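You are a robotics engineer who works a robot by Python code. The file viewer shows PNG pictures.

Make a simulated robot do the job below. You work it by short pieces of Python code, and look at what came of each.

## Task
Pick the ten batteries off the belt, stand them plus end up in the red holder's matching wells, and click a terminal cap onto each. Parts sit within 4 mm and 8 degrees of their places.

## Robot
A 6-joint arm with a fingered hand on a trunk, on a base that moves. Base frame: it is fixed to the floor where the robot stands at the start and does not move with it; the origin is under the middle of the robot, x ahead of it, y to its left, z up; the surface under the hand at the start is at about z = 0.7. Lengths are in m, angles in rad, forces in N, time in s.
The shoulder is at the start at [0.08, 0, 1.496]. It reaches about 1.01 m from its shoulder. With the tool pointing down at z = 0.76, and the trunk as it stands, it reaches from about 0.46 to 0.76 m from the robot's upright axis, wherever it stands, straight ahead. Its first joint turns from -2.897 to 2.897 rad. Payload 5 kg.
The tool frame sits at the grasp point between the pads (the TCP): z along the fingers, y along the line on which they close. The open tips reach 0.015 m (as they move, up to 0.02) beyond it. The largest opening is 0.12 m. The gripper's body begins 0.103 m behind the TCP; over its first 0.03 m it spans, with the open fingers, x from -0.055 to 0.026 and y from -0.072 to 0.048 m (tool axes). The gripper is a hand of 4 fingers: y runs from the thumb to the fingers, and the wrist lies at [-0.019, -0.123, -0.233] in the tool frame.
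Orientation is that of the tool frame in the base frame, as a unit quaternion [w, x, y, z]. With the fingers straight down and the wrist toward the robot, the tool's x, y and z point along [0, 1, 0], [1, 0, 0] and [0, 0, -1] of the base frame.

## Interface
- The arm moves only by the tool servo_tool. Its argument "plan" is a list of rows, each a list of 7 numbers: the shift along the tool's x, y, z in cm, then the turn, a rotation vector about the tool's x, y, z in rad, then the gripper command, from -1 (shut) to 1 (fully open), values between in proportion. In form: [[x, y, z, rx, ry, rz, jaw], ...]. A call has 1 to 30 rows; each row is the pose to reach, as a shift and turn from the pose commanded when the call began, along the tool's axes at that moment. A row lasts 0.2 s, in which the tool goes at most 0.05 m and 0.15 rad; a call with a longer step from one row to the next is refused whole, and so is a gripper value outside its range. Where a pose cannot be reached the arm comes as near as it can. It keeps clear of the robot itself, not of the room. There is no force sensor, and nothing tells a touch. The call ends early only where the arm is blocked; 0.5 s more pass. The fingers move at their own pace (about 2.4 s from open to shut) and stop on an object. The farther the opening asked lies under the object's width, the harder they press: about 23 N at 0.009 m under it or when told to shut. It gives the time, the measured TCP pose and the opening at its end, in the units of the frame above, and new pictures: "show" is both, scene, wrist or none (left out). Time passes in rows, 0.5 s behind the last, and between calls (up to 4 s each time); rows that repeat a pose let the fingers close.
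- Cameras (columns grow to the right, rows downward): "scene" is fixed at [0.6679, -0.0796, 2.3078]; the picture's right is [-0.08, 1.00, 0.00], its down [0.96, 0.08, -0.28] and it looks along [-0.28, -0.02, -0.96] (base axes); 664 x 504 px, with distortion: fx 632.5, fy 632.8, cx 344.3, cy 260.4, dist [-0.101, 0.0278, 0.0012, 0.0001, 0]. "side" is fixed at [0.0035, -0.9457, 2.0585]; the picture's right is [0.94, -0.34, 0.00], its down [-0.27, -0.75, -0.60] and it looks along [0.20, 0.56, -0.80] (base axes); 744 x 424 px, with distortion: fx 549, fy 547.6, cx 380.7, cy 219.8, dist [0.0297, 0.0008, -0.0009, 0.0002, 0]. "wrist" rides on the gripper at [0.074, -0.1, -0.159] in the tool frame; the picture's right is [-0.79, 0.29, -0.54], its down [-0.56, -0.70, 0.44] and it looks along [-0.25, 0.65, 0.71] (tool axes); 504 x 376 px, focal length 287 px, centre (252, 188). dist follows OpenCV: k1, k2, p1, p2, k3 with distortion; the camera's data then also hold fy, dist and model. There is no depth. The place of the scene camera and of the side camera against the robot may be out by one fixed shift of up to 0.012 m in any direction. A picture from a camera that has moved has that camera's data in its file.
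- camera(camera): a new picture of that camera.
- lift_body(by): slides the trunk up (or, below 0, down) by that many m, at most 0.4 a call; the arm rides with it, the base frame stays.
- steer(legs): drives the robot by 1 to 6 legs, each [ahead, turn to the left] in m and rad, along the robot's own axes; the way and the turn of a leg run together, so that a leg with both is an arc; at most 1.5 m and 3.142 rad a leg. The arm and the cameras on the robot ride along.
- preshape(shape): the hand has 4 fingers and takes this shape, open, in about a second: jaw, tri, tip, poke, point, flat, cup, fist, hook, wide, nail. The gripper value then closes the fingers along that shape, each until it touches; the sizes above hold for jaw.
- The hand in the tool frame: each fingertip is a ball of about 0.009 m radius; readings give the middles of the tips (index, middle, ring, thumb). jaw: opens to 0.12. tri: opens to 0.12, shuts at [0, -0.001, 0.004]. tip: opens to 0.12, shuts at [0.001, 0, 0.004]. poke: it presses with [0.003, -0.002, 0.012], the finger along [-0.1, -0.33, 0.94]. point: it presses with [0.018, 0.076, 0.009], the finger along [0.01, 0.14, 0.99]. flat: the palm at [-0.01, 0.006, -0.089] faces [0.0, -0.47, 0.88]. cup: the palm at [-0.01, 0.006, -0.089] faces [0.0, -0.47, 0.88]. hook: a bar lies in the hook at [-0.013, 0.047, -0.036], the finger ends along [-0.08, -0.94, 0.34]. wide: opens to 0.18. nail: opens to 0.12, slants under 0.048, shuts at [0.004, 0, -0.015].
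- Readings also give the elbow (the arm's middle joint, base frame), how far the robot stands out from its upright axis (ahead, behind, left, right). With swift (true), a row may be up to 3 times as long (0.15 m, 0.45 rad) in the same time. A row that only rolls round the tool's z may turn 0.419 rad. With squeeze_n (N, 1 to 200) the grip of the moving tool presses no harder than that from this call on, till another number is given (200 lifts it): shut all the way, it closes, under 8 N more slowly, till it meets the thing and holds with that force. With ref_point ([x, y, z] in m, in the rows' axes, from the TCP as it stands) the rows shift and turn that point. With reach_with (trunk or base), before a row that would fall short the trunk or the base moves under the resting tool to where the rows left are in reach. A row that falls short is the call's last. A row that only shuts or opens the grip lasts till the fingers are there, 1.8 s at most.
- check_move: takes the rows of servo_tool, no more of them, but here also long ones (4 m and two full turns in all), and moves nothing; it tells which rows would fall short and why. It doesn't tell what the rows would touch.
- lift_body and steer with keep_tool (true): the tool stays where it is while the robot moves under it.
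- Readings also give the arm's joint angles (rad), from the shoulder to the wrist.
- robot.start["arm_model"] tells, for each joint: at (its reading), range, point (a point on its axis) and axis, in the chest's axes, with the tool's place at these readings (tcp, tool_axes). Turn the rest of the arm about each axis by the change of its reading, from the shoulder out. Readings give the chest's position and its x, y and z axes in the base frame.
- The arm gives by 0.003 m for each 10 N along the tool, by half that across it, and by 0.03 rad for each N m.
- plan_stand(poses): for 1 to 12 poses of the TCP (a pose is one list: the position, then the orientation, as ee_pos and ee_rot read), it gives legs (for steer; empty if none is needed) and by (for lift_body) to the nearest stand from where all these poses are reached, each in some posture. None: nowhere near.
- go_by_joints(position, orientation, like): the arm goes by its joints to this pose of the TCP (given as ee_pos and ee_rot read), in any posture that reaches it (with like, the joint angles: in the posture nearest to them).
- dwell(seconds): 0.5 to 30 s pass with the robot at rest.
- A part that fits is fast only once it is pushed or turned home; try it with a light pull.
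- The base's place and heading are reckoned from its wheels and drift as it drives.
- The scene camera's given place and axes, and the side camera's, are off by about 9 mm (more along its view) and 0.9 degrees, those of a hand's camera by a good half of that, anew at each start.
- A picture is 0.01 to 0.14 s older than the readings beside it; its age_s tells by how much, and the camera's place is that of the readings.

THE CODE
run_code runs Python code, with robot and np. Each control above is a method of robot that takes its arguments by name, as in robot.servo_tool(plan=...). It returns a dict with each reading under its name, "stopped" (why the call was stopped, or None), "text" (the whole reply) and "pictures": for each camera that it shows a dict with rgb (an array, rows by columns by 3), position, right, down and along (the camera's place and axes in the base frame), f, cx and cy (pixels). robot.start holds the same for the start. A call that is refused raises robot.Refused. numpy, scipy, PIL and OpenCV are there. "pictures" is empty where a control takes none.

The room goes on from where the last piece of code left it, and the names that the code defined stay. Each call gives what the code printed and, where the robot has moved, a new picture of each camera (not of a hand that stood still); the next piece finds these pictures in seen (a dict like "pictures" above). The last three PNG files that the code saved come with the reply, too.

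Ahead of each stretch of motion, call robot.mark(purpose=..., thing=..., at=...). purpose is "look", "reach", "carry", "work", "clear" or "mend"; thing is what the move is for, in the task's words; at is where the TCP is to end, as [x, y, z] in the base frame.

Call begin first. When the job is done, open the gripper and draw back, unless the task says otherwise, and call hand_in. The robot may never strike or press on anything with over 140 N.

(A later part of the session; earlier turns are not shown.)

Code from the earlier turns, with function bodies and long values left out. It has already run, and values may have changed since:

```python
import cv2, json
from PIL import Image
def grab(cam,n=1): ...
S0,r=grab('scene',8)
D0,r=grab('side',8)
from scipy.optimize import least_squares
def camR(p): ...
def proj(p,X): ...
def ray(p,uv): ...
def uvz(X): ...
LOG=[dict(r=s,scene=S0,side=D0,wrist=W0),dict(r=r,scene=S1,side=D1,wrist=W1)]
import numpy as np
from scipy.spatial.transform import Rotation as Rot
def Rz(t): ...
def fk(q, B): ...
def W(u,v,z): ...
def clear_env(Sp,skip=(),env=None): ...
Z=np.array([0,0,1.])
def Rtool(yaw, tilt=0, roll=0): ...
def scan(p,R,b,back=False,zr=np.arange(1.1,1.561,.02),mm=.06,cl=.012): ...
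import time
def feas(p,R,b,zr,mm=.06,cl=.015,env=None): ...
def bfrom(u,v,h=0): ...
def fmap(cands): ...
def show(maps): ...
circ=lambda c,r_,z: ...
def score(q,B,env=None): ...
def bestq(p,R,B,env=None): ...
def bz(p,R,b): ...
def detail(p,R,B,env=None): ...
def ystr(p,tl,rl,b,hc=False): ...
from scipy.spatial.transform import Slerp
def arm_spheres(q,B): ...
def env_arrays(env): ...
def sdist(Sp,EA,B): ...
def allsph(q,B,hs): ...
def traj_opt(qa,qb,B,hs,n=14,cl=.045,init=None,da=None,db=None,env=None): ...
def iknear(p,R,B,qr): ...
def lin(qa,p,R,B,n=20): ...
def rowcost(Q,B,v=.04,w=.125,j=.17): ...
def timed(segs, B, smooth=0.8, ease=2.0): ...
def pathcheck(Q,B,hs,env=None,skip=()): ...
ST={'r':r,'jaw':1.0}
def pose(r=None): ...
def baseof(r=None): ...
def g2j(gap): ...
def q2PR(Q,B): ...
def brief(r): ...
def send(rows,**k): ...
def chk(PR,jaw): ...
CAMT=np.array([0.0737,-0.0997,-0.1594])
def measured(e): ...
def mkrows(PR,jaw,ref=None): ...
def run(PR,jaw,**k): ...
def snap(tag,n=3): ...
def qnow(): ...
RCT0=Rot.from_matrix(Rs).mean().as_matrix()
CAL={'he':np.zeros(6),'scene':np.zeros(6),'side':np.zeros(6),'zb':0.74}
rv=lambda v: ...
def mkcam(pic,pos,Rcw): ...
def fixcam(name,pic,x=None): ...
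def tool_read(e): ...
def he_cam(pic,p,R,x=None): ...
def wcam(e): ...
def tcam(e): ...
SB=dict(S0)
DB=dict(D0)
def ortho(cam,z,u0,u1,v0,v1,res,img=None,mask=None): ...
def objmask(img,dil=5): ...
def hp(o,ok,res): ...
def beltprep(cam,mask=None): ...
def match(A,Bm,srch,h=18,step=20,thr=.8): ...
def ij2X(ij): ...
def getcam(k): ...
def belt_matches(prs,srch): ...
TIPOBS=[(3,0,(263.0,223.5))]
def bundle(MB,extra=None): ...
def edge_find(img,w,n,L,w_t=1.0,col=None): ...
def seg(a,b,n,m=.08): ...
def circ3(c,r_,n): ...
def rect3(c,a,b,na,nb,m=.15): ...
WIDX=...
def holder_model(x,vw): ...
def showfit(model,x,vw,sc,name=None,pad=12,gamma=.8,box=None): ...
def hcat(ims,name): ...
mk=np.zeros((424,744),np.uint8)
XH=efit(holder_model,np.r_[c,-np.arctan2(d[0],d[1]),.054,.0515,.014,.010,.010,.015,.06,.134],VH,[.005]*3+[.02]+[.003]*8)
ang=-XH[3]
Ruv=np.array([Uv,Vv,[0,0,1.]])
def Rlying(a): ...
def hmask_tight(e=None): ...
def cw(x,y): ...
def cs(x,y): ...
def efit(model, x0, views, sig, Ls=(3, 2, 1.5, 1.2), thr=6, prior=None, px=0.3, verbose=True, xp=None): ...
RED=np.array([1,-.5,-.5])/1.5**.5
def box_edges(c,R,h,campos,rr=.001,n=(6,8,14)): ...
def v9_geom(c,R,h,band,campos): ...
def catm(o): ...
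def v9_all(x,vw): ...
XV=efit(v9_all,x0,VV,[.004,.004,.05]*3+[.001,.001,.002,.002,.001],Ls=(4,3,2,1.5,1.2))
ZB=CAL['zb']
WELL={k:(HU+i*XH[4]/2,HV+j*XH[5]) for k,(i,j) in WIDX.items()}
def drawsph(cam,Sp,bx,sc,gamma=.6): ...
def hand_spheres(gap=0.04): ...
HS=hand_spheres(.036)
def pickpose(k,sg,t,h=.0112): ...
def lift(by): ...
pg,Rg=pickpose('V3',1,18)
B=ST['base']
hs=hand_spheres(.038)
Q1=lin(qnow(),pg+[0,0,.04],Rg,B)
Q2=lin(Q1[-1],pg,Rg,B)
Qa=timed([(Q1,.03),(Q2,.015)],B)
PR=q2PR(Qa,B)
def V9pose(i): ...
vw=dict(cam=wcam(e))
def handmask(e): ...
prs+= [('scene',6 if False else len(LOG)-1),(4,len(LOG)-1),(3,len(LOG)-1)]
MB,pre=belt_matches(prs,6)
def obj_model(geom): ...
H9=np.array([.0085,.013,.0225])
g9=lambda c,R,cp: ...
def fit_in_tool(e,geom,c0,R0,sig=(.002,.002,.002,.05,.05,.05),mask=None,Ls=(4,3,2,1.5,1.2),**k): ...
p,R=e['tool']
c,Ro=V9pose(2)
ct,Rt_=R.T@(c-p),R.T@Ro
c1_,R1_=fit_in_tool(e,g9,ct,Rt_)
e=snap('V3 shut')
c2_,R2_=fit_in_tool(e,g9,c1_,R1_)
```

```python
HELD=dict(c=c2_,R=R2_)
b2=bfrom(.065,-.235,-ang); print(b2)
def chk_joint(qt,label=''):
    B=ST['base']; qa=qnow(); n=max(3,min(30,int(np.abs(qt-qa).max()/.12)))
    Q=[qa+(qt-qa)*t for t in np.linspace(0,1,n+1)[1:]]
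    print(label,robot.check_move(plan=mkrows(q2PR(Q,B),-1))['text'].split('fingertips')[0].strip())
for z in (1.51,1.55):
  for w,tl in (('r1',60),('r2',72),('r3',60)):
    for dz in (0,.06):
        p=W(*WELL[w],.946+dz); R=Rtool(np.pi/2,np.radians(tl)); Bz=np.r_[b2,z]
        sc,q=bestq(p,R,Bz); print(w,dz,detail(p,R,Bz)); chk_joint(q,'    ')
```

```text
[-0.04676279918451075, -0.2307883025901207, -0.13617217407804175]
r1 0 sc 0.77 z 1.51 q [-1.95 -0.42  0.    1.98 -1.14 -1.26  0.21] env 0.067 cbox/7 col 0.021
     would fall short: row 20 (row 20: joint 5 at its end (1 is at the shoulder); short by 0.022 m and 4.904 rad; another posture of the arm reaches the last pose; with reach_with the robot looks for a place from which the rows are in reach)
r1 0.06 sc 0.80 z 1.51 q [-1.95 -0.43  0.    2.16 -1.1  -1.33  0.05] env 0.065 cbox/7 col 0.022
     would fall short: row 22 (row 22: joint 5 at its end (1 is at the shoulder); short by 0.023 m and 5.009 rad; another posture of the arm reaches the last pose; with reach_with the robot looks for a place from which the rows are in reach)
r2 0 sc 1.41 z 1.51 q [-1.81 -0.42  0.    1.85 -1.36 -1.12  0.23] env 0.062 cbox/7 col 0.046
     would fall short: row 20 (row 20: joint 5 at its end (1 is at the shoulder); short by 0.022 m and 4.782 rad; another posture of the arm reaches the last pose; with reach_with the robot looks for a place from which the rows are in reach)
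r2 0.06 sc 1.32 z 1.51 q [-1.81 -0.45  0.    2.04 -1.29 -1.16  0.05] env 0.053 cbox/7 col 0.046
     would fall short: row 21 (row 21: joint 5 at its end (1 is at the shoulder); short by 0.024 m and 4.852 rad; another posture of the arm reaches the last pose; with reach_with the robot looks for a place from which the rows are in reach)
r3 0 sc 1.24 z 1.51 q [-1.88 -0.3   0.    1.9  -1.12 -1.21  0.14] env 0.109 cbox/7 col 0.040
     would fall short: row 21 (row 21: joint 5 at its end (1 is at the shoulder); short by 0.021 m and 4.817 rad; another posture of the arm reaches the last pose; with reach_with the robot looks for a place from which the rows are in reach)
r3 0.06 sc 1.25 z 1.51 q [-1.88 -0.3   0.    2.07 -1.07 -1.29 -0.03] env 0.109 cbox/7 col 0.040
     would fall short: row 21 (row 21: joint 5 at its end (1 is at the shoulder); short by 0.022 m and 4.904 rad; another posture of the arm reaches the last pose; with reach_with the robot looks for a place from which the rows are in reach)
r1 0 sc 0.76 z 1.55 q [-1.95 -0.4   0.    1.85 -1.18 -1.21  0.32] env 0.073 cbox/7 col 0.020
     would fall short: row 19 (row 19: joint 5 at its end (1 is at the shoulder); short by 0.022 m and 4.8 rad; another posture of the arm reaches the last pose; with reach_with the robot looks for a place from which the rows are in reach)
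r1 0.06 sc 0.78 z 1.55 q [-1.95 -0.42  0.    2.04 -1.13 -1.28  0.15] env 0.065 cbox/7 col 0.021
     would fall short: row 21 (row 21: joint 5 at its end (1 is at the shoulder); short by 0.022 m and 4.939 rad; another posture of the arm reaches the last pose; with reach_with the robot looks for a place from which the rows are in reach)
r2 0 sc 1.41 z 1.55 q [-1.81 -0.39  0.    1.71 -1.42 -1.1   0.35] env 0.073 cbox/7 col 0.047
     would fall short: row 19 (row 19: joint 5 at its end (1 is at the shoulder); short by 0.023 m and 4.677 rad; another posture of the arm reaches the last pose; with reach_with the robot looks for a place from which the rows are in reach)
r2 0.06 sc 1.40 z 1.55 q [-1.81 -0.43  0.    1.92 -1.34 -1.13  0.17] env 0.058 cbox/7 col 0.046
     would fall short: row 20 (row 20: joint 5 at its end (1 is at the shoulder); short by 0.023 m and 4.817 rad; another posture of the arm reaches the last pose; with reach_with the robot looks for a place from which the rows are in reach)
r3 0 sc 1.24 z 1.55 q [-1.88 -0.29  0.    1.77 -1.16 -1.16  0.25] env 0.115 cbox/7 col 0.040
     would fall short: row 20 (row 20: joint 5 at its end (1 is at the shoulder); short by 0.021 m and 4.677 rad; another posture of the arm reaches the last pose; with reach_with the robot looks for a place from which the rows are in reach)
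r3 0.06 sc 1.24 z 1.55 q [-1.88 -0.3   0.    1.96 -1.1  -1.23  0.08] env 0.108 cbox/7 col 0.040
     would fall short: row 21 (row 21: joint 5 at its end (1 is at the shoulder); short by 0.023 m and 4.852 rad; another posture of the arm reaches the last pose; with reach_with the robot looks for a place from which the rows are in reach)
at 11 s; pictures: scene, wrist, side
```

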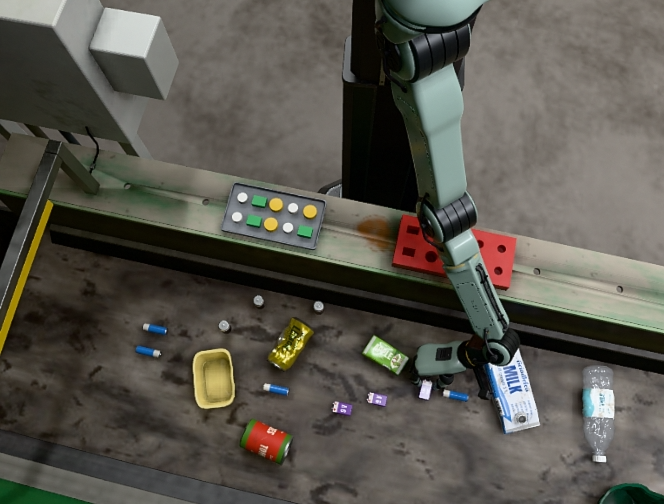

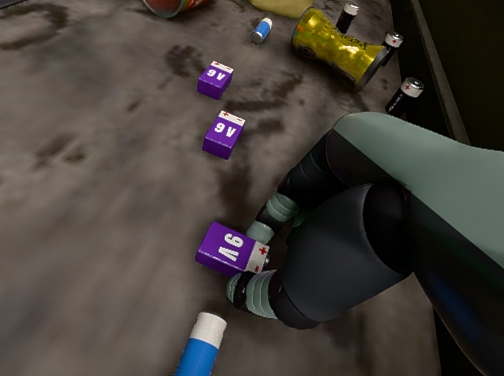

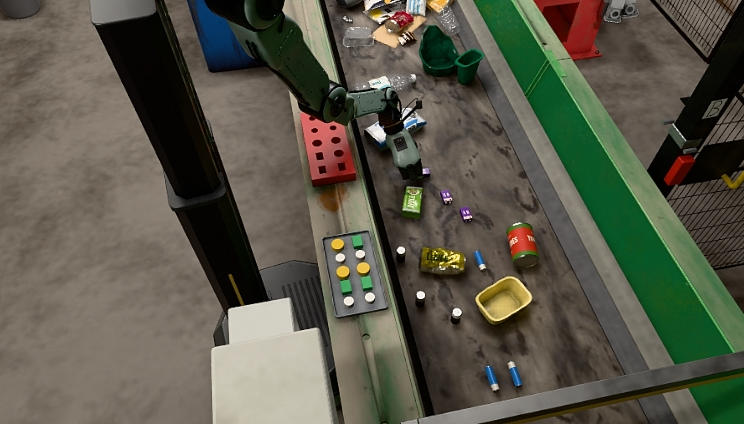

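```python
def mkrows(PR,jaw,ref=None):
    p0,R0=ref or ST['cmd']; jaw=np.broadcast_to(jaw,len(PR)); rows=[]; last=np.zeros(3)
    for (p,R),j in zip(PR,jaw):
        v=Rot.from_matrix(R0.T@R).as_rotvec(); a=np.linalg.norm(v)
        if a>1e-6:
            v2=v*(1-2*np.pi/a)
            if np.linalg.norm(v2-last)<np.linalg.norm(v-last): v=v2
        last=v; rows.append([float(x) for x in np.r_[100*R0.T@(p-p0),v,j]])
    return rows
def maxstep(rows):
    a=np.r_[np.zeros((1,7)),rows]; d=np.diff(a,axis=0); return np.linalg.norm(d[:,:3],axis=1).max(),np.linalg.norm(d[:,3:6],axis=1).max()
for z in (1.51,):
  for w,tl in (('r1',60),('r2',72),('r3',60),('r1',70)):
    for dz in (0,.06):
        p=W(*WELL[w],.946+dz); R=Rtool(np.pi/2,np.radians(tl)); Bz=np.r_[b2,z]
        sc,q=bestq(p,R,Bz); print(w,dz,detail(p,R,Bz)); chk_joint(q,'    ')
```

```text
r1 0 sc 0.77 z 1.51 q [-1.95 -0.42  0.    1.98 -1.14 -1.26  0.21] env 0.067 cbox/7 col 0.021
     every row is in reach
r1 0.06 sc 0.80 z 1.51 q [-1.95 -0.43  0.    2.16 -1.1  -1.33  0.05] env 0.065 cbox/7 col 0.022
     every row is in reach
r2 0 sc 1.41 z 1.51 q [-1.81 -0.42  0.    1.85 -1.36 -1.12  0.23] env 0.062 cbox/7 col 0.046
     every row is in reach
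r2 0.06 sc 1.32 z 1.51 q [-1.81 -0.45  0.    2.04 -1.29 -1.16  0.05] env 0.053 cbox/7 col 0.046
     every row is in reach
r3 0 sc 1.24 z 1.51 q [-1.88 -0.3   0.    1.9  -1.12 -1.21  0.14] env 0.109 cbox/7 col 0.040
     every row is in reach
r3 0.06 sc 1.25 z 1.51 q [-1.88 -0.3   0.    2.07 -1.07 -1.29 -0.03] env 0.109 cbox/7 col 0.040
     every row is in reach
r1 0 sc 0.51 z 1.51 q [-2.04 -0.38  0.    1.85 -1.31 -1.34  0.26] env 0.082 cbox/7 col 0.010
     every row is in reach
r1 0.06 sc 0.51 z 1.51 q [-2.04 -0.4   0.    2.04 -1.28 -1.39  0.09] env 0.076 cbox/7 col 0.010
     every row is in reach
at 11 s; pictures: scene, wrist, side
```

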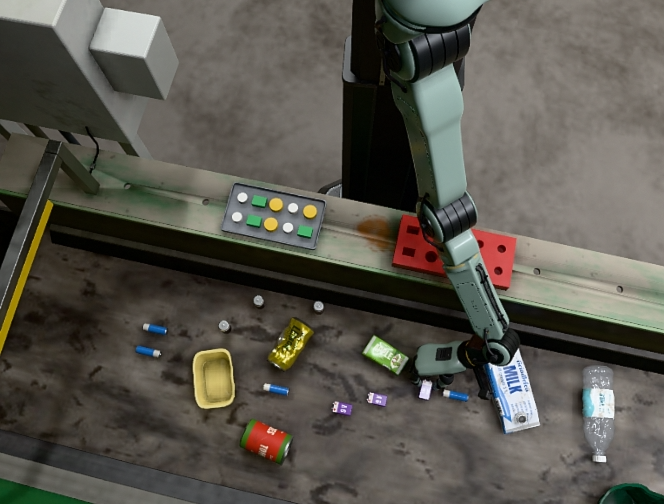

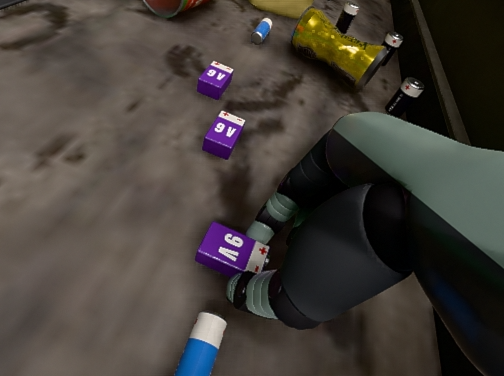

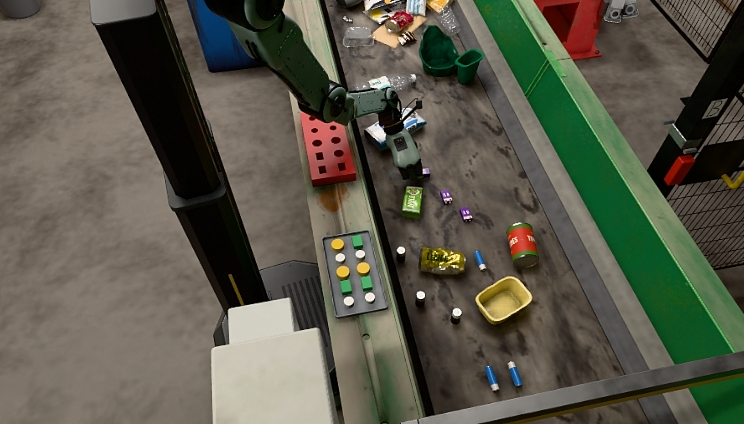

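```python
robot.mark(purpose='carry',thing='9 V battery',at=list(map(float,W(*WELL['r2'],.946))))
B=ST['base']; p,R=ST['cmd']
Qa=timed([(lin(qnow(),p+[0,0,.02],R,B),.012)]+[(lin(iknear(p+[0,0,.02],R,B,qnow()),p+W(.02,0,.09),R,B),.03)],B); print(pathcheck(Qa,B,HS,skip=('belt',)))
run(q2PR(Qa,B),-1); e=snap('V3 lifted')
print(np.round(1000*(np.array(measured(e))-e['cmd'][0]),1).tolist())
c3_,R3_=fit_in_tool(e,g9,c2_,R2_); print(c3_,np.degrees(Rot.from_matrix(R3_@Rt_.T).as_rotvec()),efit.sd)
print('tips in battery frame',(np.array(e['r']['fingertips'])[[0,3]]-c3_)@R3_)
showfit(*fit_in_tool.last,8,'a.png',pad=30)
```

```text
rows 7 arm (0.042, 'holder', 12, 0) hand (0.006, 'juice', 31, 0) col 0.089 jm 0.32 q4min 0.72 |q6|min 1.40
t 12.7 stop None pos [0.532  0.1238 0.8034] gap 0.0170 q [-0.6   0.24  0.    1.15 -0.66 -1.65  2.45] chest [-0.001  -0.0003  1.5067] tips [[0.001, 0.0168, 0.0055], [-0.0001, -0.0229, 0.0043]]
 err mm [-1.1 -1.7 -0.4] deg [ 0.27  0.21 -0.03]
[[-1.1, -1.7, -0.4], [0.5, -0.1, -0.2]]
  fit [(47, 0.06)]
[ 0.0109 -0.0025  0.0135] [ 0.2028 -1.6101  0.394 ] [0.0001 0.0002 0.0004 0.0312 0.0119 0.0131]
tips in battery frame [[ 0.0043 -0.0193  0.0119]
 [ 0.0049  0.0204  0.0135]]
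at 13 s; pictures: scene, wrist, side, a.png
```

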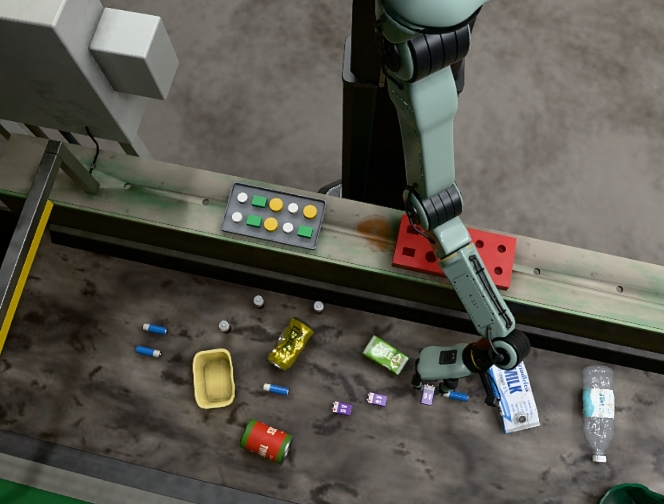

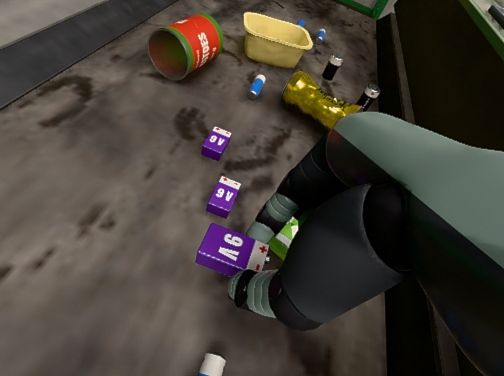

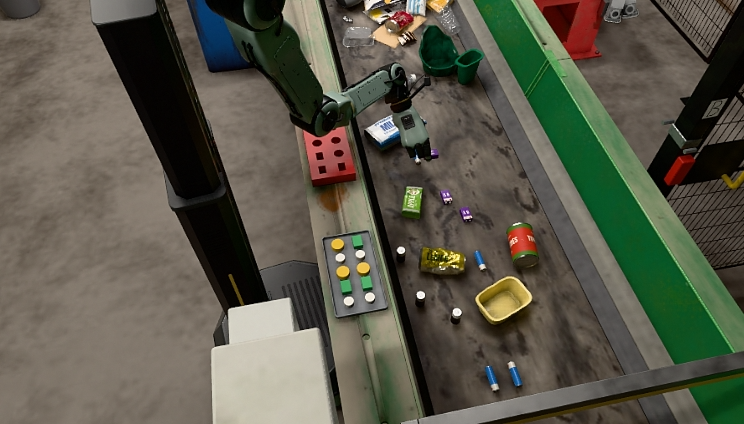

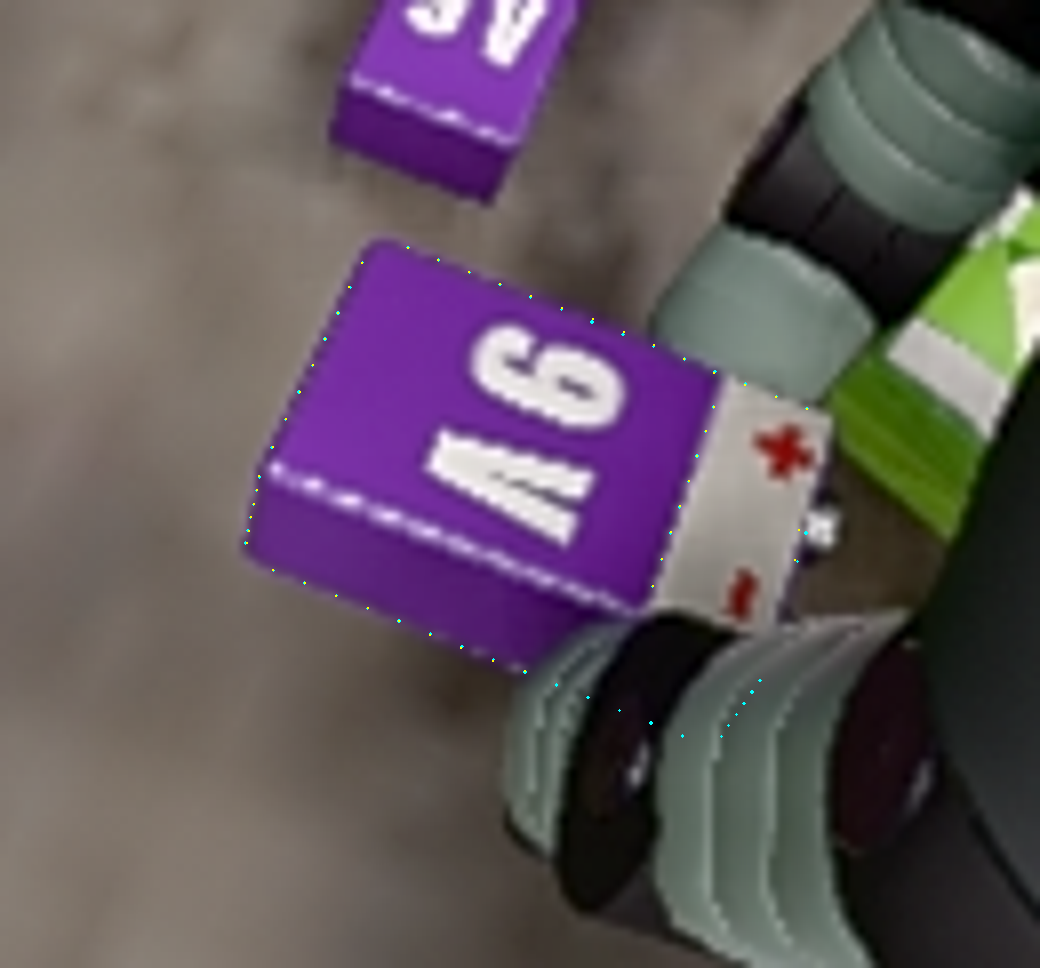

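```python
HELD=dict(c=c3_,R=R3_)
def held_sph(H,kind):
    if kind=='V': L=[np.r_[H['c']+H['R']@[0,y,z],.0105] for y in (-.005,.005) for z in (-.014,0,.014)]
    elif kind=='A': L=[np.r_[H['c']+H['R']@[0,0,z],.0105] for z in (-.024,-.008,.008,.024)]
    elif kind=='C': L=[np.r_[H['c']+H['R']@[0,0,z],.0145] for z in (-.013,0,.013)]
    else: L=[np.r_[H['c'],.017]]
    return np.array(L)
def wellpos(w,X=None):
    X=XH if X is None else X; i,j=WIDX[w]; return X[:3]+Rz(X[3])@np.array([i*X[4]/2,j*X[5],0])
def tool_for(H,cw,Rw):
    R=Rw@H['R'].T; return cw-R@H['c'],R
# block upright in the well: its x (the face that was up) looks toward -u when tool y is +v
Rw9=Ruv.T@Rz(np.pi)
hs=np.r_[hand_spheres(.024),held_sph(HELD,'V')]
pp,Rp=tool_for(HELD,wellpos('r2')+[0,0,.0225+.10],Rw9); print(uvz(pp),Ruv@Rp)
Bn=np.r_[b2,ST['base'][3]]; sc,qp=bestq(pp,Rp,Bn); print(detail(pp,Rp,Bn))
B=ST['base']; Q,c=traj_opt(qnow(),qp,B,hs,cl=.06); print(c,pathcheck(Q,B,hs))
for i in range(0,80,8): print(i,np.round(Q[i],2),uvz(fk(Q[i],B)[0]).round(2))
def drive_states(B,legs,n=12):
    x,y,h=B[:3]; out=[]
    for a,t in legs:
        for i in range(n):
            x+=a/n*np.cos(h+t/n/2); y+=a/n*np.sin(h+t/n/2); h+=t/n; out.append(np.array([x,y,h,B[3]]))
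    return out
def colclear(B):
    K=np.array([[-.05,.14,0],[-.05,-.14,0],[-.175,.14,0],[-.175,-.14,0]])@Rz(B[2]).T+[B[0],B[1],0]; K=uvz(K)
    return .124-K[:,0].max(),K[:,1].min()+.49
def solve_legs(B,goal,th1):
    f=lambda y:(drive_states(B,[[0,th1],[y[0],0],[0,goal[2]-th1-B[2]],[y[1],0]],1)[-1][:2]-goal[:2])
    y=least_squares(f,[-.2,.1]).x; return [[0,th1],[y[0],0],[0,goal[2]-th1-B[2]],[y[1],0]]
for th1 in (.8,.9,1.0):
    legs=solve_legs(B,np.array(b2),th1); D_=drive_states(B,legs); print(np.round(legs,3).tolist(),np.min([colclear(b) for b in D_],0))
    for i in (32,40,48,56,64,79):
        print('   ',i,min((round(clear_env(allsph(Q[i],b,hs)[0])[0],3),clear_env(allsph(Q[i],b,hs)[0])[1]) for b in D_))
```

```text
[0.2243 0.0843 1.0666] [[-0.3365 -0.0033  0.9417]
 [-0.0063  1.      0.0013]
 [-0.9417 -0.0055 -0.3365]]
sc 1.32 z 1.51 q [-1.83 -0.43  0.    2.25 -1.19 -1.26 -0.16] env 0.058 cbox/7 col 0.043
0.34470309782230774 rows 80 arm (0.073, 'holder', 8, 17) hand (0.058, 'holder', 6, 42) col 0.043 jm 0.28 q4min 1.15 |q6|min 1.26
0 [-0.6   0.24  0.    1.15 -0.66 -1.65  2.45] [0.51 0.2  0.8 ]
8 [-0.71  0.17  0.    1.28 -0.78 -1.7   2.18] [0.49 0.22 0.83]
16 [-0.83  0.12  0.    1.41 -0.9  -1.72  1.91] [0.46 0.24 0.86]
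24 [-0.94  0.06  0.    1.53 -1.   -1.72  1.63] [0.44 0.26 0.9 ]
32 [-1.06  0.01  0.    1.65 -1.09 -1.71  1.36] [0.41 0.28 0.93]
40 [-1.18 -0.04  0.    1.75 -1.16 -1.68  1.09] [0.38 0.3  0.96]
48 [-1.31 -0.09  0.    1.85 -1.21 -1.63  0.82] [0.35 0.32 0.99]
56 [-1.45 -0.16  0.    1.95 -1.25 -1.56  0.56] [0.31 0.33 1.01]
64 [-1.59 -0.25  0.    2.06 -1.25 -1.47  0.31] [0.27 0.34 1.03]
72 [-1.72 -0.35  0.    2.16 -1.23 -1.36  0.06] [0.23 0.35 1.05]
[[0.0, 0.8], [-0.292, 0.0], [0.0, -0.936], [0.158, 0.0]] [0.0409 0.0311]
    32 (-0.03, 'holder')
    40 (-0.008, 'holder')
    48 (0.018, 'holder')
    56 (0.042, 'holder')
    64 (0.062, 'holder')
    79 (0.058, 'cbox')
[[0.0, 0.9], [-0.273, 0.0], [0.0, -1.036], [0.124, 0.0]] [0.029 0.031]
    32 (-0.03, 'holder')
    40 (-0.008, 'holder')
    48 (0.018, 'holder')
    56 (0.042, 'holder')
    64 (0.062, 'holder')
    79 (0.058, 'cbox')
[[0.0, 1.0], [-0.259, 0.0], [0.0, -1.136], [0.094, 0.0]] [0.0181 0.0311]
    32 (-0.03, 'holder')
    40 (-0.008, 'holder')
    48 (0.018, 'holder')
    56 (0.042, 'holder')
    64 (0.062, 'holder')
    79 (0.058, 'cbox')
at 13 s; pictures: none, as the robot has not moved
```

```python
def run(PR,jaw,**k):
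    jaw=list(np.broadcast_to(jaw,len(PR))); PR=list(PR); i=0
    while i<len(PR):
        rows=mkrows(PR[i:i+30],jaw[i:i+30]); a=np.r_[np.zeros((1,7)),rows]; d=np.diff(a,axis=0)
        bad=np.where((np.linalg.norm(d[:,3:6],axis=1)>.149)|(np.linalg.norm(d[:,:3],axis=1)>4.95))[0]
        if len(bad):
            j=i+bad[0]; pa,Ra=PR[j-1] if j>i else ST['cmd']; pb,Rb=PR[j]
            PR.insert(j,((pa+pb)/2,Slerp([0,1],Rot.from_matrix([Ra,Rb]))(.5).as_matrix())); jaw.insert(j,jaw[j]); continue
        t=robot.check_move(plan=rows)['text']
        if 'every row is in reach' not in t: raise RuntimeError(t)
        r=send(rows,**k)
        if r['stopped']:
            ST['cmd']=omap(*pose()); print('STOPPED'); return r
        ST['cmd']=PR[min(len(PR),i+30)-1]; i+=30
    p,R=omap(*pose()); print(' err mm',np.round(1000*(p-PR[-1][0]),1),'deg',np.round(np.degrees(Rot.from_matrix(R@PR[-1][1].T).as_rotvec()),2))
    return r
GE={0:np.zeros(4)}   # map <- odometry, per stand: dx,dy,dyaw,dz
def omap(p,R,ep=None,g=None):
    g=GE[ST['epoch'] if ep is None else ep] if g is None else g; Rg_=Rz(g[2]); return Rg_@p+[g[0],g[1],g[3]],Rg_@R
Qa=timed([(Q,.04)],B); print(len(Qa),maxstep(mkrows(q2PR(Qa,B),-1)))
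run(q2PR(Qa,B),-1); e=snap('V3 carry')
c4_,R4_=fit_in_tool(e,g9,c3_,R3_); print(c4_,np.degrees(Rot.from_matrix(R4_@Rt_.T).as_rotvec()))
legs=solve_legs(B,np.array(b2),.9); qbefore=qnow()
r=robot.steer(legs=[[float(a),float(t)] for a,t in legs]); ST['r']=r; print(r['text'])
```

```text
29 (1.8559900002017802, 0.13709010621875128)
t 18.9 stop None pos [0.2385 0.3199 1.0674] gap 0.0184 q [-1.84 -0.44  0.    2.24 -1.19 -1.25 -0.14] chest [-0.0012 -0.0004  1.5067] tips [[0.001, 0.0168, 0.0055], [0.0009, -0.023, 0.0044]]
 err mm [-0.8  0.6  0.8] deg [ 0.18  0.03 -0.  ]
  fit [(32, 0.29)]
[ 0.0115 -0.002   0.0137] [-0.9491  0.9907 -0.2587]
time_s: 28.1
ee_pos: [0.2307, 0.059, 1.0652]
ee_rot: [0.574, 0.049, 0.816, -0.039]
finger_gap: 0.0187
shape: tip
fingertips: [[0.001, 0.0168, 0.0055], [-0.0106, -0.0023, -0.0681], [-0.0327, -0.0049, -0.0785], [0.0009, -0.023, 0.0044]]
joint angles: [-1.834, -0.433, 0.0, 2.243, -1.189, -1.258, -0.152]
elbow: [0.0485, -0.3727, 1.1211]
trunk travel left (down, up): [-0.786, 0.054]
robot x, y, heading: [-0.0502, -0.2284, -0.125]
stands out: [0.296, 0.296, 0.372, 0.338]
chest position: [-0.0469, -0.2281, 1.5068]
chest axes: [[0.9923, -0.124, -0.0015], [0.124, 0.9923, 0.0], [0.0015, -0.0002, 1.0]]
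at 28 s; pictures: scene, wrist, side
```

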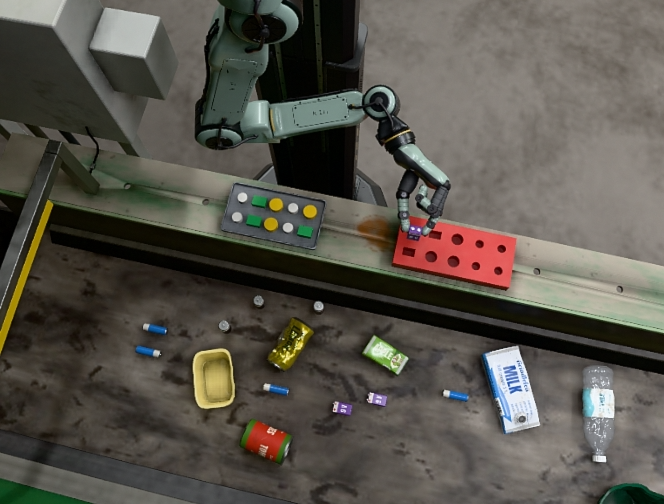

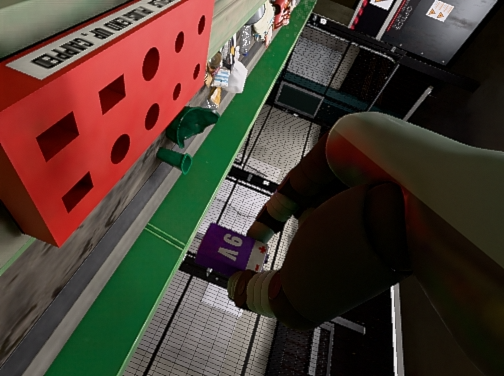

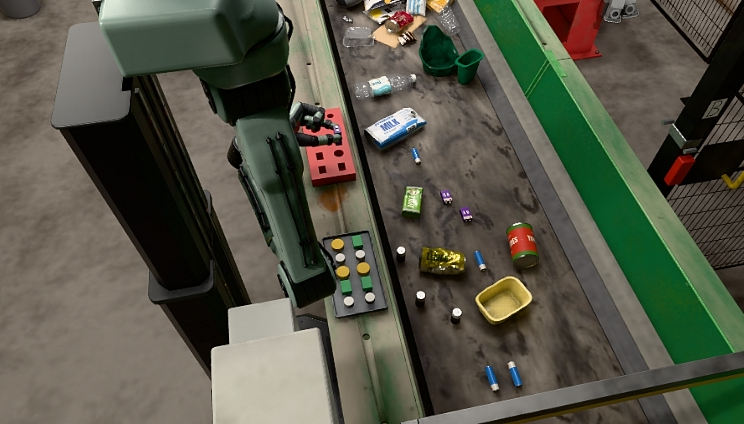

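```python
ST['epoch']=1; GE[1]=np.zeros(4)
bo=baseof(); ST['base']=np.r_[-0.0465,-0.2280,-0.1245,ST['base'][3]]
ST['cmd']=fk(qbefore,ST['base'])[:2]
e=snap('stand2'); e['cmd_o']=e['cmd']; print(np.round(1000*(np.array(measured(e))-e['cmd'][0]),1).tolist())
def holder_model(x,vw):
    Pp,T=rect3([0,0,0],x[10],x[11],24,50,.04); L=[(Pp,T,np.full(len(Pp),vw.get('outer',True)),np.cross(T,Z),np.tile(RED,(len(Pp),1)))]
    for k,(i,j) in WIDX.items():
        c=[i*x[4]/2,j*x[5],0]; b=vw.get('bias',0)
        Pp,T=rect3(c,x[8]-b,x[9]-b,7,9,.15) if k[0]=='r' else circ3(c,(x[6] if k[0]=='c' else x[7])-b,28 if k[0]=='c' else 20)
        L.append((Pp,T,np.full(len(Pp),k not in vw.get('skip',())),-np.cross(T,Z),np.tile([1.,0,0],(len(Pp),1))))
    Pp,T,V,O,C=catm(L); R=Rz(x[3]); return Pp@R.T+x[:3],T@R.T,V,O@R.T,C
SC=fixcam('scene',SB); DC=fixcam('side',DB)
VH=[dict(cam=fixcam('scene',S0)),dict(cam=fixcam('side',D0),mask=mk)]
XH=efit(holder_model,XH,VH,[.005]*3+[.02]+[.003]*8); print(XH)
vw=dict(cam=wcam(e))
Xw=efit(holder_model,XH,[vw],[.01,.01,.005,.03]+[0]*8,Ls=(10,7,5,3,2,1.5)); print(Xw-XH)
Xw=efit(holder_model,Xw,[vw],[.01,.01,.005,.03,0,0]+[.002]*6,Ls=(2,1.5,1.2)); print(Xw,Xw-XH)
showfit(holder_model,Xw,vw,5,'a.png')
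im=Image.fromarray(e['wrist']['rgb']).crop((0,0,230,110)).resize((1150,550),Image.BICUBIC).rotate(158); im.save('b.png')
```

```text
[[0.1, -0.1, -1.4], [0.7, -2.1, -1.0]]
  fit [(408, 0.08), (356, 0.09)]
[ 0.2281  0.1552  0.9284 -0.1345  0.0539  0.052   0.0133  0.0093  0.0094  0.0139  0.0603  0.1354]
  fit [(360, 0.11)]
[0.003  0.008  0.0014 0.0036 0.     0.     0.     0.     0.     0.     0.     0.    ]
  fit [(360, 0.1)]
[ 0.231   0.1631  0.9299 -0.131   0.0539  0.052   0.0135  0.0093  0.0094  0.014   0.0601  0.1351] [ 0.0028  0.0079  0.0015  0.0035  0.      0.      0.0001  0.     -0.      0.     -0.0002 -0.0002]
at 28 s; pictures: a.png, b.png
```

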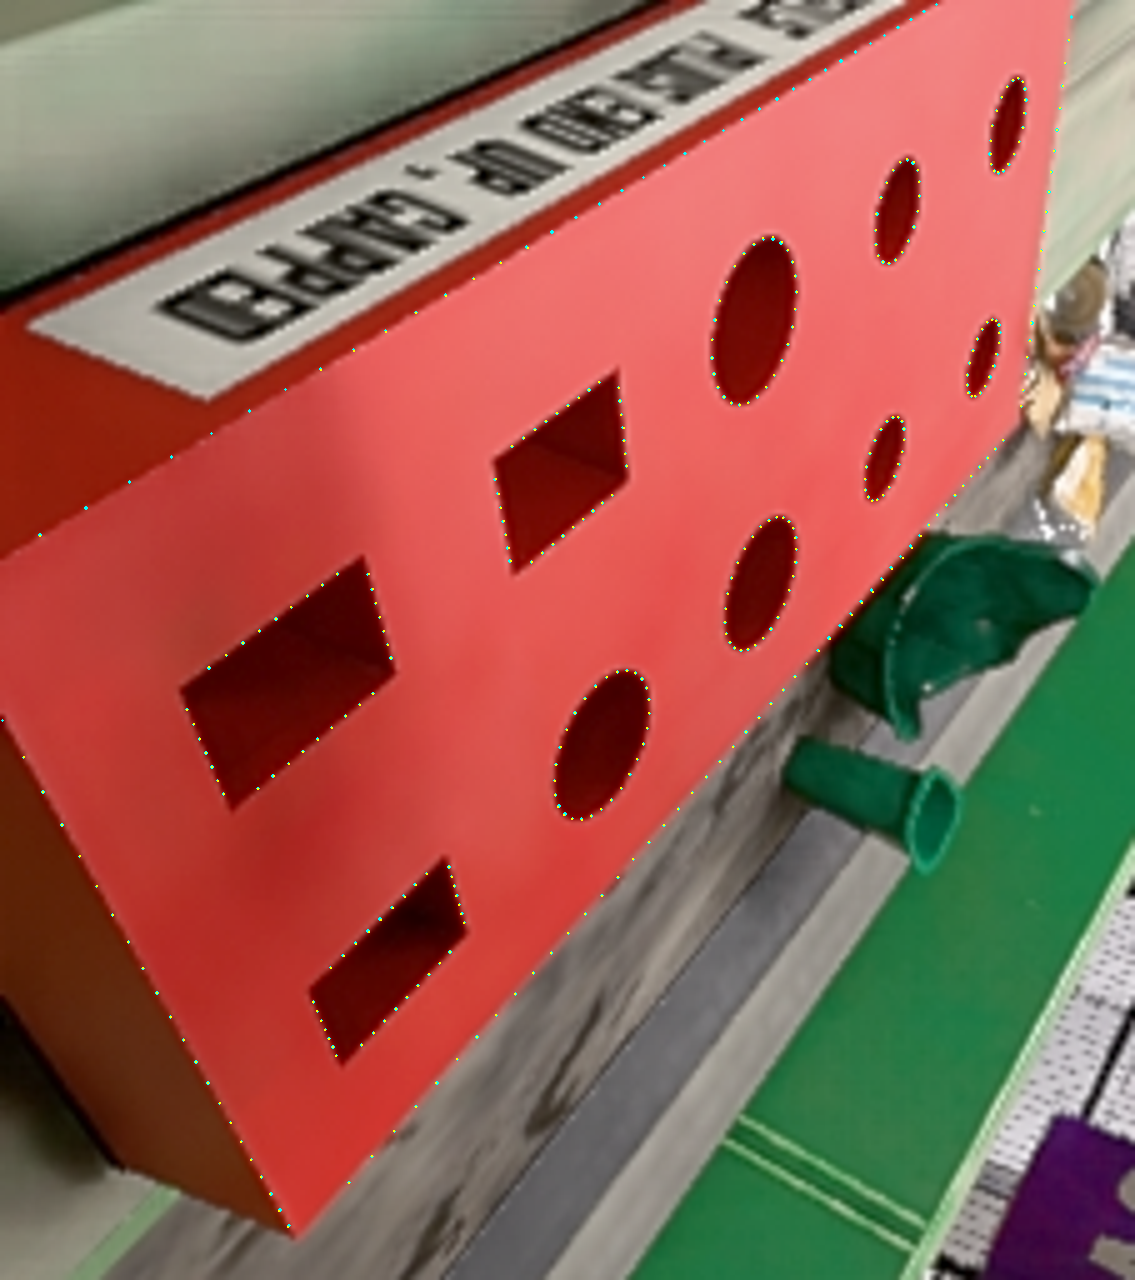

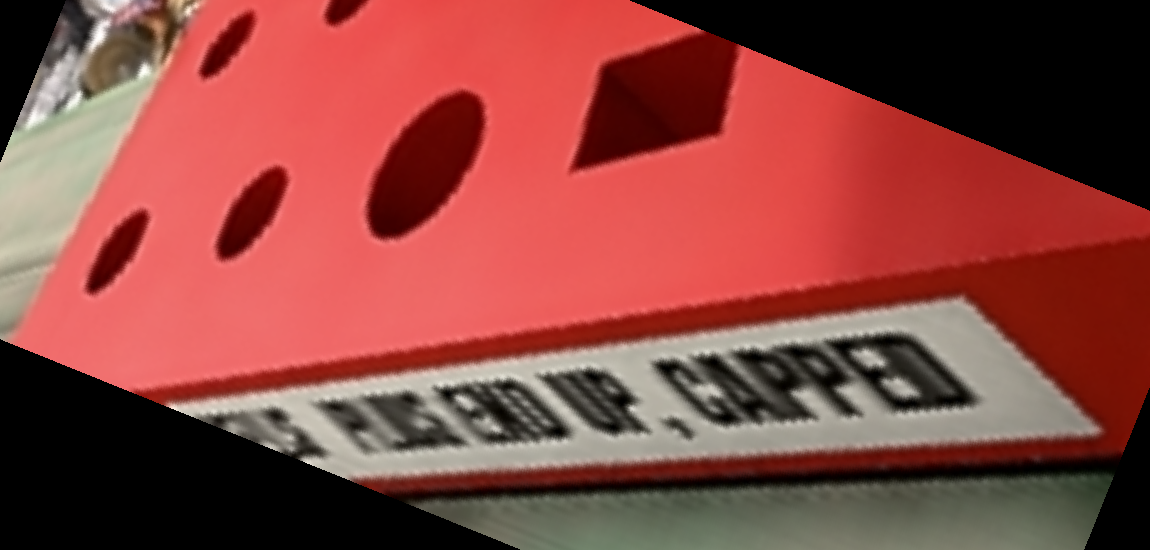

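```python
HOBS={'scene':VH[0]['obs'],'side':VH[1]['obs'],len(LOG)-1:vw['obs']}
def tool_odo(e):
    r_=e['r']; p,R=pose(r_); w=e['wrist']
    Rm=Rot.from_matrix([R,camR(w).T@RCT0.T,camR(w).T@RCT0.T]).mean().as_matrix()
    pm=(p+w['position']-Rm@CAMT)/2; c=e.get('cmd_o',e['cmd'])[0]
    return (pm*0.55+c*0.45 if np.linalg.norm(pm-c)<.0025 and not e.get('contact') else pm),Rm
def tool_read(e): return omap(*tool_odo(e),ep=e['epoch'])
LOG[5]['contact']=LOG[6]['contact']=True
def set_G(ep,g):
    if ep==ST['epoch']:
        g0=GE[ep]; Ri=Rz(g0[2]).T; t0=np.array([g0[0],g0[1],g0[3]])
        ST['cmd']=omap(Ri@(ST['cmd'][0]-t0),Ri@ST['cmd'][1],g=g)
        b=ST['base']; pb,_=omap(Ri@(np.r_[b[:2],b[3]]-t0),np.eye(3),g=g); ST['base']=np.r_[pb[:2],b[2]-g0[2]+g[2],pb[2]]
    GE[ep]=np.array(g)
def bundle(rep=True):
    global XH,SC,DC,ZB
    ids=sorted({k for p_ in MB for k in p_ if not isinstance(k,str)}|{k for k in HOBS if not isinstance(k,str)}); eps=[k for k in GE if k>0]
    TR={i:tool_odo(LOG[i]) for i in ids}; o1=31+4*len(eps)
    x0=np.r_[CAL['he'],CAL['scene'],CAL['side'],CAL['zb'],XH,np.ravel([GE[k] for k in eps]),np.ravel([LOG[i].get('tc',np.zeros(6)) for i in ids])]
    def crays(k,uv):
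        c=getcam(k); return ray(c,uv)@camR(c).T
    CR={pr:(crays(pr[0],a),crays(pr[1],b)) for pr,(a,b) in MB.items()}
    def unpack(x):
        C={'scene':fixcam('scene',SB,x[6:12]),'side':fixcam('side',DB,x[12:18])}; T={}
        for n,i in enumerate(ids):
            ep=LOG[i]['epoch']; g=np.zeros(4) if ep==0 else x[31+4*eps.index(ep):][:4]
            d=x[o1+6*n:o1+6+6*n]; T[i]=omap(TR[i][0]+d[:3],rv(d[3:])@TR[i][1],g=g); C[i]=he_cam(LOG[i]['wrist'],*T[i],x[:6])
        return C,T
    def res(x,rp=False,blocks=False):
        C,T=unpack(x); out=[np.r_[x[:3]/.004,x[3:6]/.006,x[6:9]/.009,x[9:12]/.011,x[12:15]/.009,x[15:18]/.011,(x[18]-.70)/.0015,x[31:o1]/np.tile([.03,.03,.05,.0004],len(eps))]]; dep=[()]
        for n,i in enumerate(ids): out.append(np.r_[x[o1+6*n:o1+3+6*n]/.0006,x[o1+3+6*n:o1+6+6*n]/.0011]); dep.append((i,))
        for (a,b),(ra,rb) in CR.items():
            Xs=[]
            for k,rr in ((a,ra),(b,rb)):
                d=rr@np.array([C[k]['right'],C[k]['down'],C[k]['along']]); Xs.append(C[k]['position']+d*((x[18]-C[k]['position'][2])/d[:,2])[:,None])
            e_=(Xs[0]-Xs[1])[:,:2]
            if rp: print((a,b),np.round(1480*np.median(np.abs(e_)),2),end='; ')
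            out.append(e_.ravel()/.0012); dep.append((a,b))
        HP=holder_model(x[19:31],{})[0]
        for k,(ii,m,n,wt) in HOBS.items():
            e_=((proj(C[k],HP[ii])-m)*n).sum(1)
            if rp: print('H',k,np.round(1.48*np.median(np.abs(e_)),2),end='; ')
            out.append(e_*wt/.45); dep.append((k,))
        for i,f,uv in TIPOBS:
            out.append((proj(he_cam(LOG[i]['wrist'],np.zeros(3),np.eye(3),x[:6]),LOG[i]['r']['fingertips'][f])[0]-uv)/1.6); dep.append(())
        if blocks: return out,dep
        return np.concatenate(out)
    out,dep=res(x0,blocks=True); Sg=np.zeros((sum(map(len,out)),len(x0)),bool); a=0
    for o,dp in zip(out,dep):
        Sg[a:a+len(o),:o1]=True
        for k in dp:
            if not isinstance(k,str): n=ids.index(k); Sg[a:a+len(o),o1+6*n:o1+6*n+6]=True
        a+=len(o)
    from scipy.optimize._numdiff import approx_derivative,group_columns
    from scipy.sparse import csc_matrix
    Sg=csc_matrix(Sg); grp=group_columns(Sg)
    jac=lambda x:approx_derivative(res,x,method='2-point',abs_step=1e-7,sparsity=(Sg,grp)).toarray()
    sol=least_squares(res,x0,jac=jac,loss='soft_l1',f_scale=1.5,x_scale=.001,max_nfev=12); x=sol.x
    if rep: res(x,True); print()
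    CAL.update(he=x[:6],scene=x[6:12],side=x[12:18],zb=x[18]); XH=x[19:31]; ZB=x[18]; C,T=unpack(x)
    for n,k in enumerate(eps): set_G(k,x[31+4*n:35+4*n])
    for e_ in LOG: e_.pop('tool',None)
    for n,i in enumerate(ids): LOG[i]['tool']=T[i]; LOG[i]['tc']=x[o1+6*n:o1+6+6*n]
    SC=fixcam('scene',SB); DC=fixcam('side',DB)
    sd=np.sqrt(np.diag(np.linalg.inv(sol.jac.T@sol.jac)))
    print('he',CAL['he'],'sd',sd[:6],'zb %.4f'%ZB); print('XH',XH,'G',GE)
    if rep: print('tool corr',{i:np.round(1000*LOG[i]['tc'],1).tolist() for i in ids})
def snap(tag,n=3):
    e=dict(r=ST['r'],tag=tag,i=len(LOG),cmd=ST['cmd'],epoch=ST['epoch'],jaw=ST['jaw'])
    g0=GE[ST['epoch']]; Ri=Rz(g0[2]).T; e['cmd_o']=(Ri@(ST['cmd'][0]-[g0[0],g0[1],g0[3]]),Ri@ST['cmd'][1])
    for c in ('scene','side','wrist'):
        e[c]=grab(c,n)[0]; e[c].pop('stack')
    LOG.append(e); return e
t=time.time(); bundle(); print(time.time()-t)
def toolof(e): return e.get('tool') or tool_read(e)
def fit_held(e,geom,H,use=('wrist','scene','side'),sig=(.002,.002,.002,.05,.05,.05),masks={},Ls=(3,2,1.5,1.2),**k):
    m=obj_model(geom); m.R0=H['R']; T=toolof(e); vs=[]
    for c in use: vs.append(dict(cam=wcam(e) if c=='wrist' else fixcam(c,e[c]),T=T,Lk=1 if c=='wrist' else .6,mask=masks.get(c)))
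    x=efit(m,np.r_[H['c'],0,0,0],vs,sig,Ls=Ls,**k); fit_held.last=(m,x,vs)
    return dict(c=x[:3],R=rv(x[3:])@H['R'])
def show_held(name='a.png',gamma=.6):
    m,x,vs=fit_held.last; hcat([showfit(m,x,v,7 if 'dist' not in v['cam'] else 16,pad=14 if 'dist' not in v['cam'] else 9,gamma=gamma) for v in vs],name)
def hdiff(H,H0): return 'c %s d_mm %s d_deg %s'%(H['c'],np.round(1000*(H['c']-H0['c']),1),np.round(np.degrees(Rot.from_matrix(H['R']@H0['R'].T).as_rotvec()),1))
H1=fit_held(e,g9,HELD,use=('wrist',),thr=3); print(hdiff(H1,HELD))
H2=fit_held(e,g9,HELD,thr=3); print(hdiff(H2,HELD),efit.sd); show_held()
```

```text
('scene', 'side') 0.22; ('scene', 1) 0.33; ('scene', 3) 0.26; ('scene', 4) 0.44; (3, 4) 0.45; (1, 3) 0.24; (1, 4) 0.28; ('side', 3) 0.28; ('side', 4) 0.46; ('scene', 5) 0.38; (4, 5) 0.36; (3, 5) 0.4; H scene 0.11; H side 0.13; H 9 0.16; 
he [ 0.0034 -0.0015 -0.0008 -0.0079  0.0067  0.0038] sd [0.0007 0.0008 0.0013 0.0008 0.0008 0.0012] zb 0.6980
XH [ 0.2284  0.1566  0.9288 -0.1342  0.0537  0.052   0.0134  0.0093  0.0093  0.0139  0.0601  0.1346] G {0: array([0., 0., 0., 0.]), 1: array([-0.0009, -0.0025, -0.0007, -0.0005])}
tool corr {1: [0.9, 0.4, 0.2, 0.2, -0.4, -0.1], 3: [0.2, -0.7, 0.1, -0.3, -0.1, -0.5], 4: [-0.0, 0.4, -0.9, 0.6, 0.1, 1.0], 5: [-0.5, 0.0, 0.3, -0.2, -0.0, -0.1], 9: [-0.8, -2.4, -0.6, 0.2, -0.1, -0.2]}
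2.0116937160491943
  fit [(47, 0.2)]
c [ 0.0113 -0.0035  0.0139] d_mm [ 0.4 -1.   0.4] d_deg [-0.3  0.2 -0.1]
  fit [(46, 0.19), (37, 0.22), (17, 0.28)]
c [ 0.0113 -0.0037  0.0137] d_mm [ 0.5 -1.2  0.2] d_deg [-1.3  0.2 -0.2] [0.0001 0.0001 0.0002 0.0161 0.01   0.0086]
at 28 s; pictures: a.png
```

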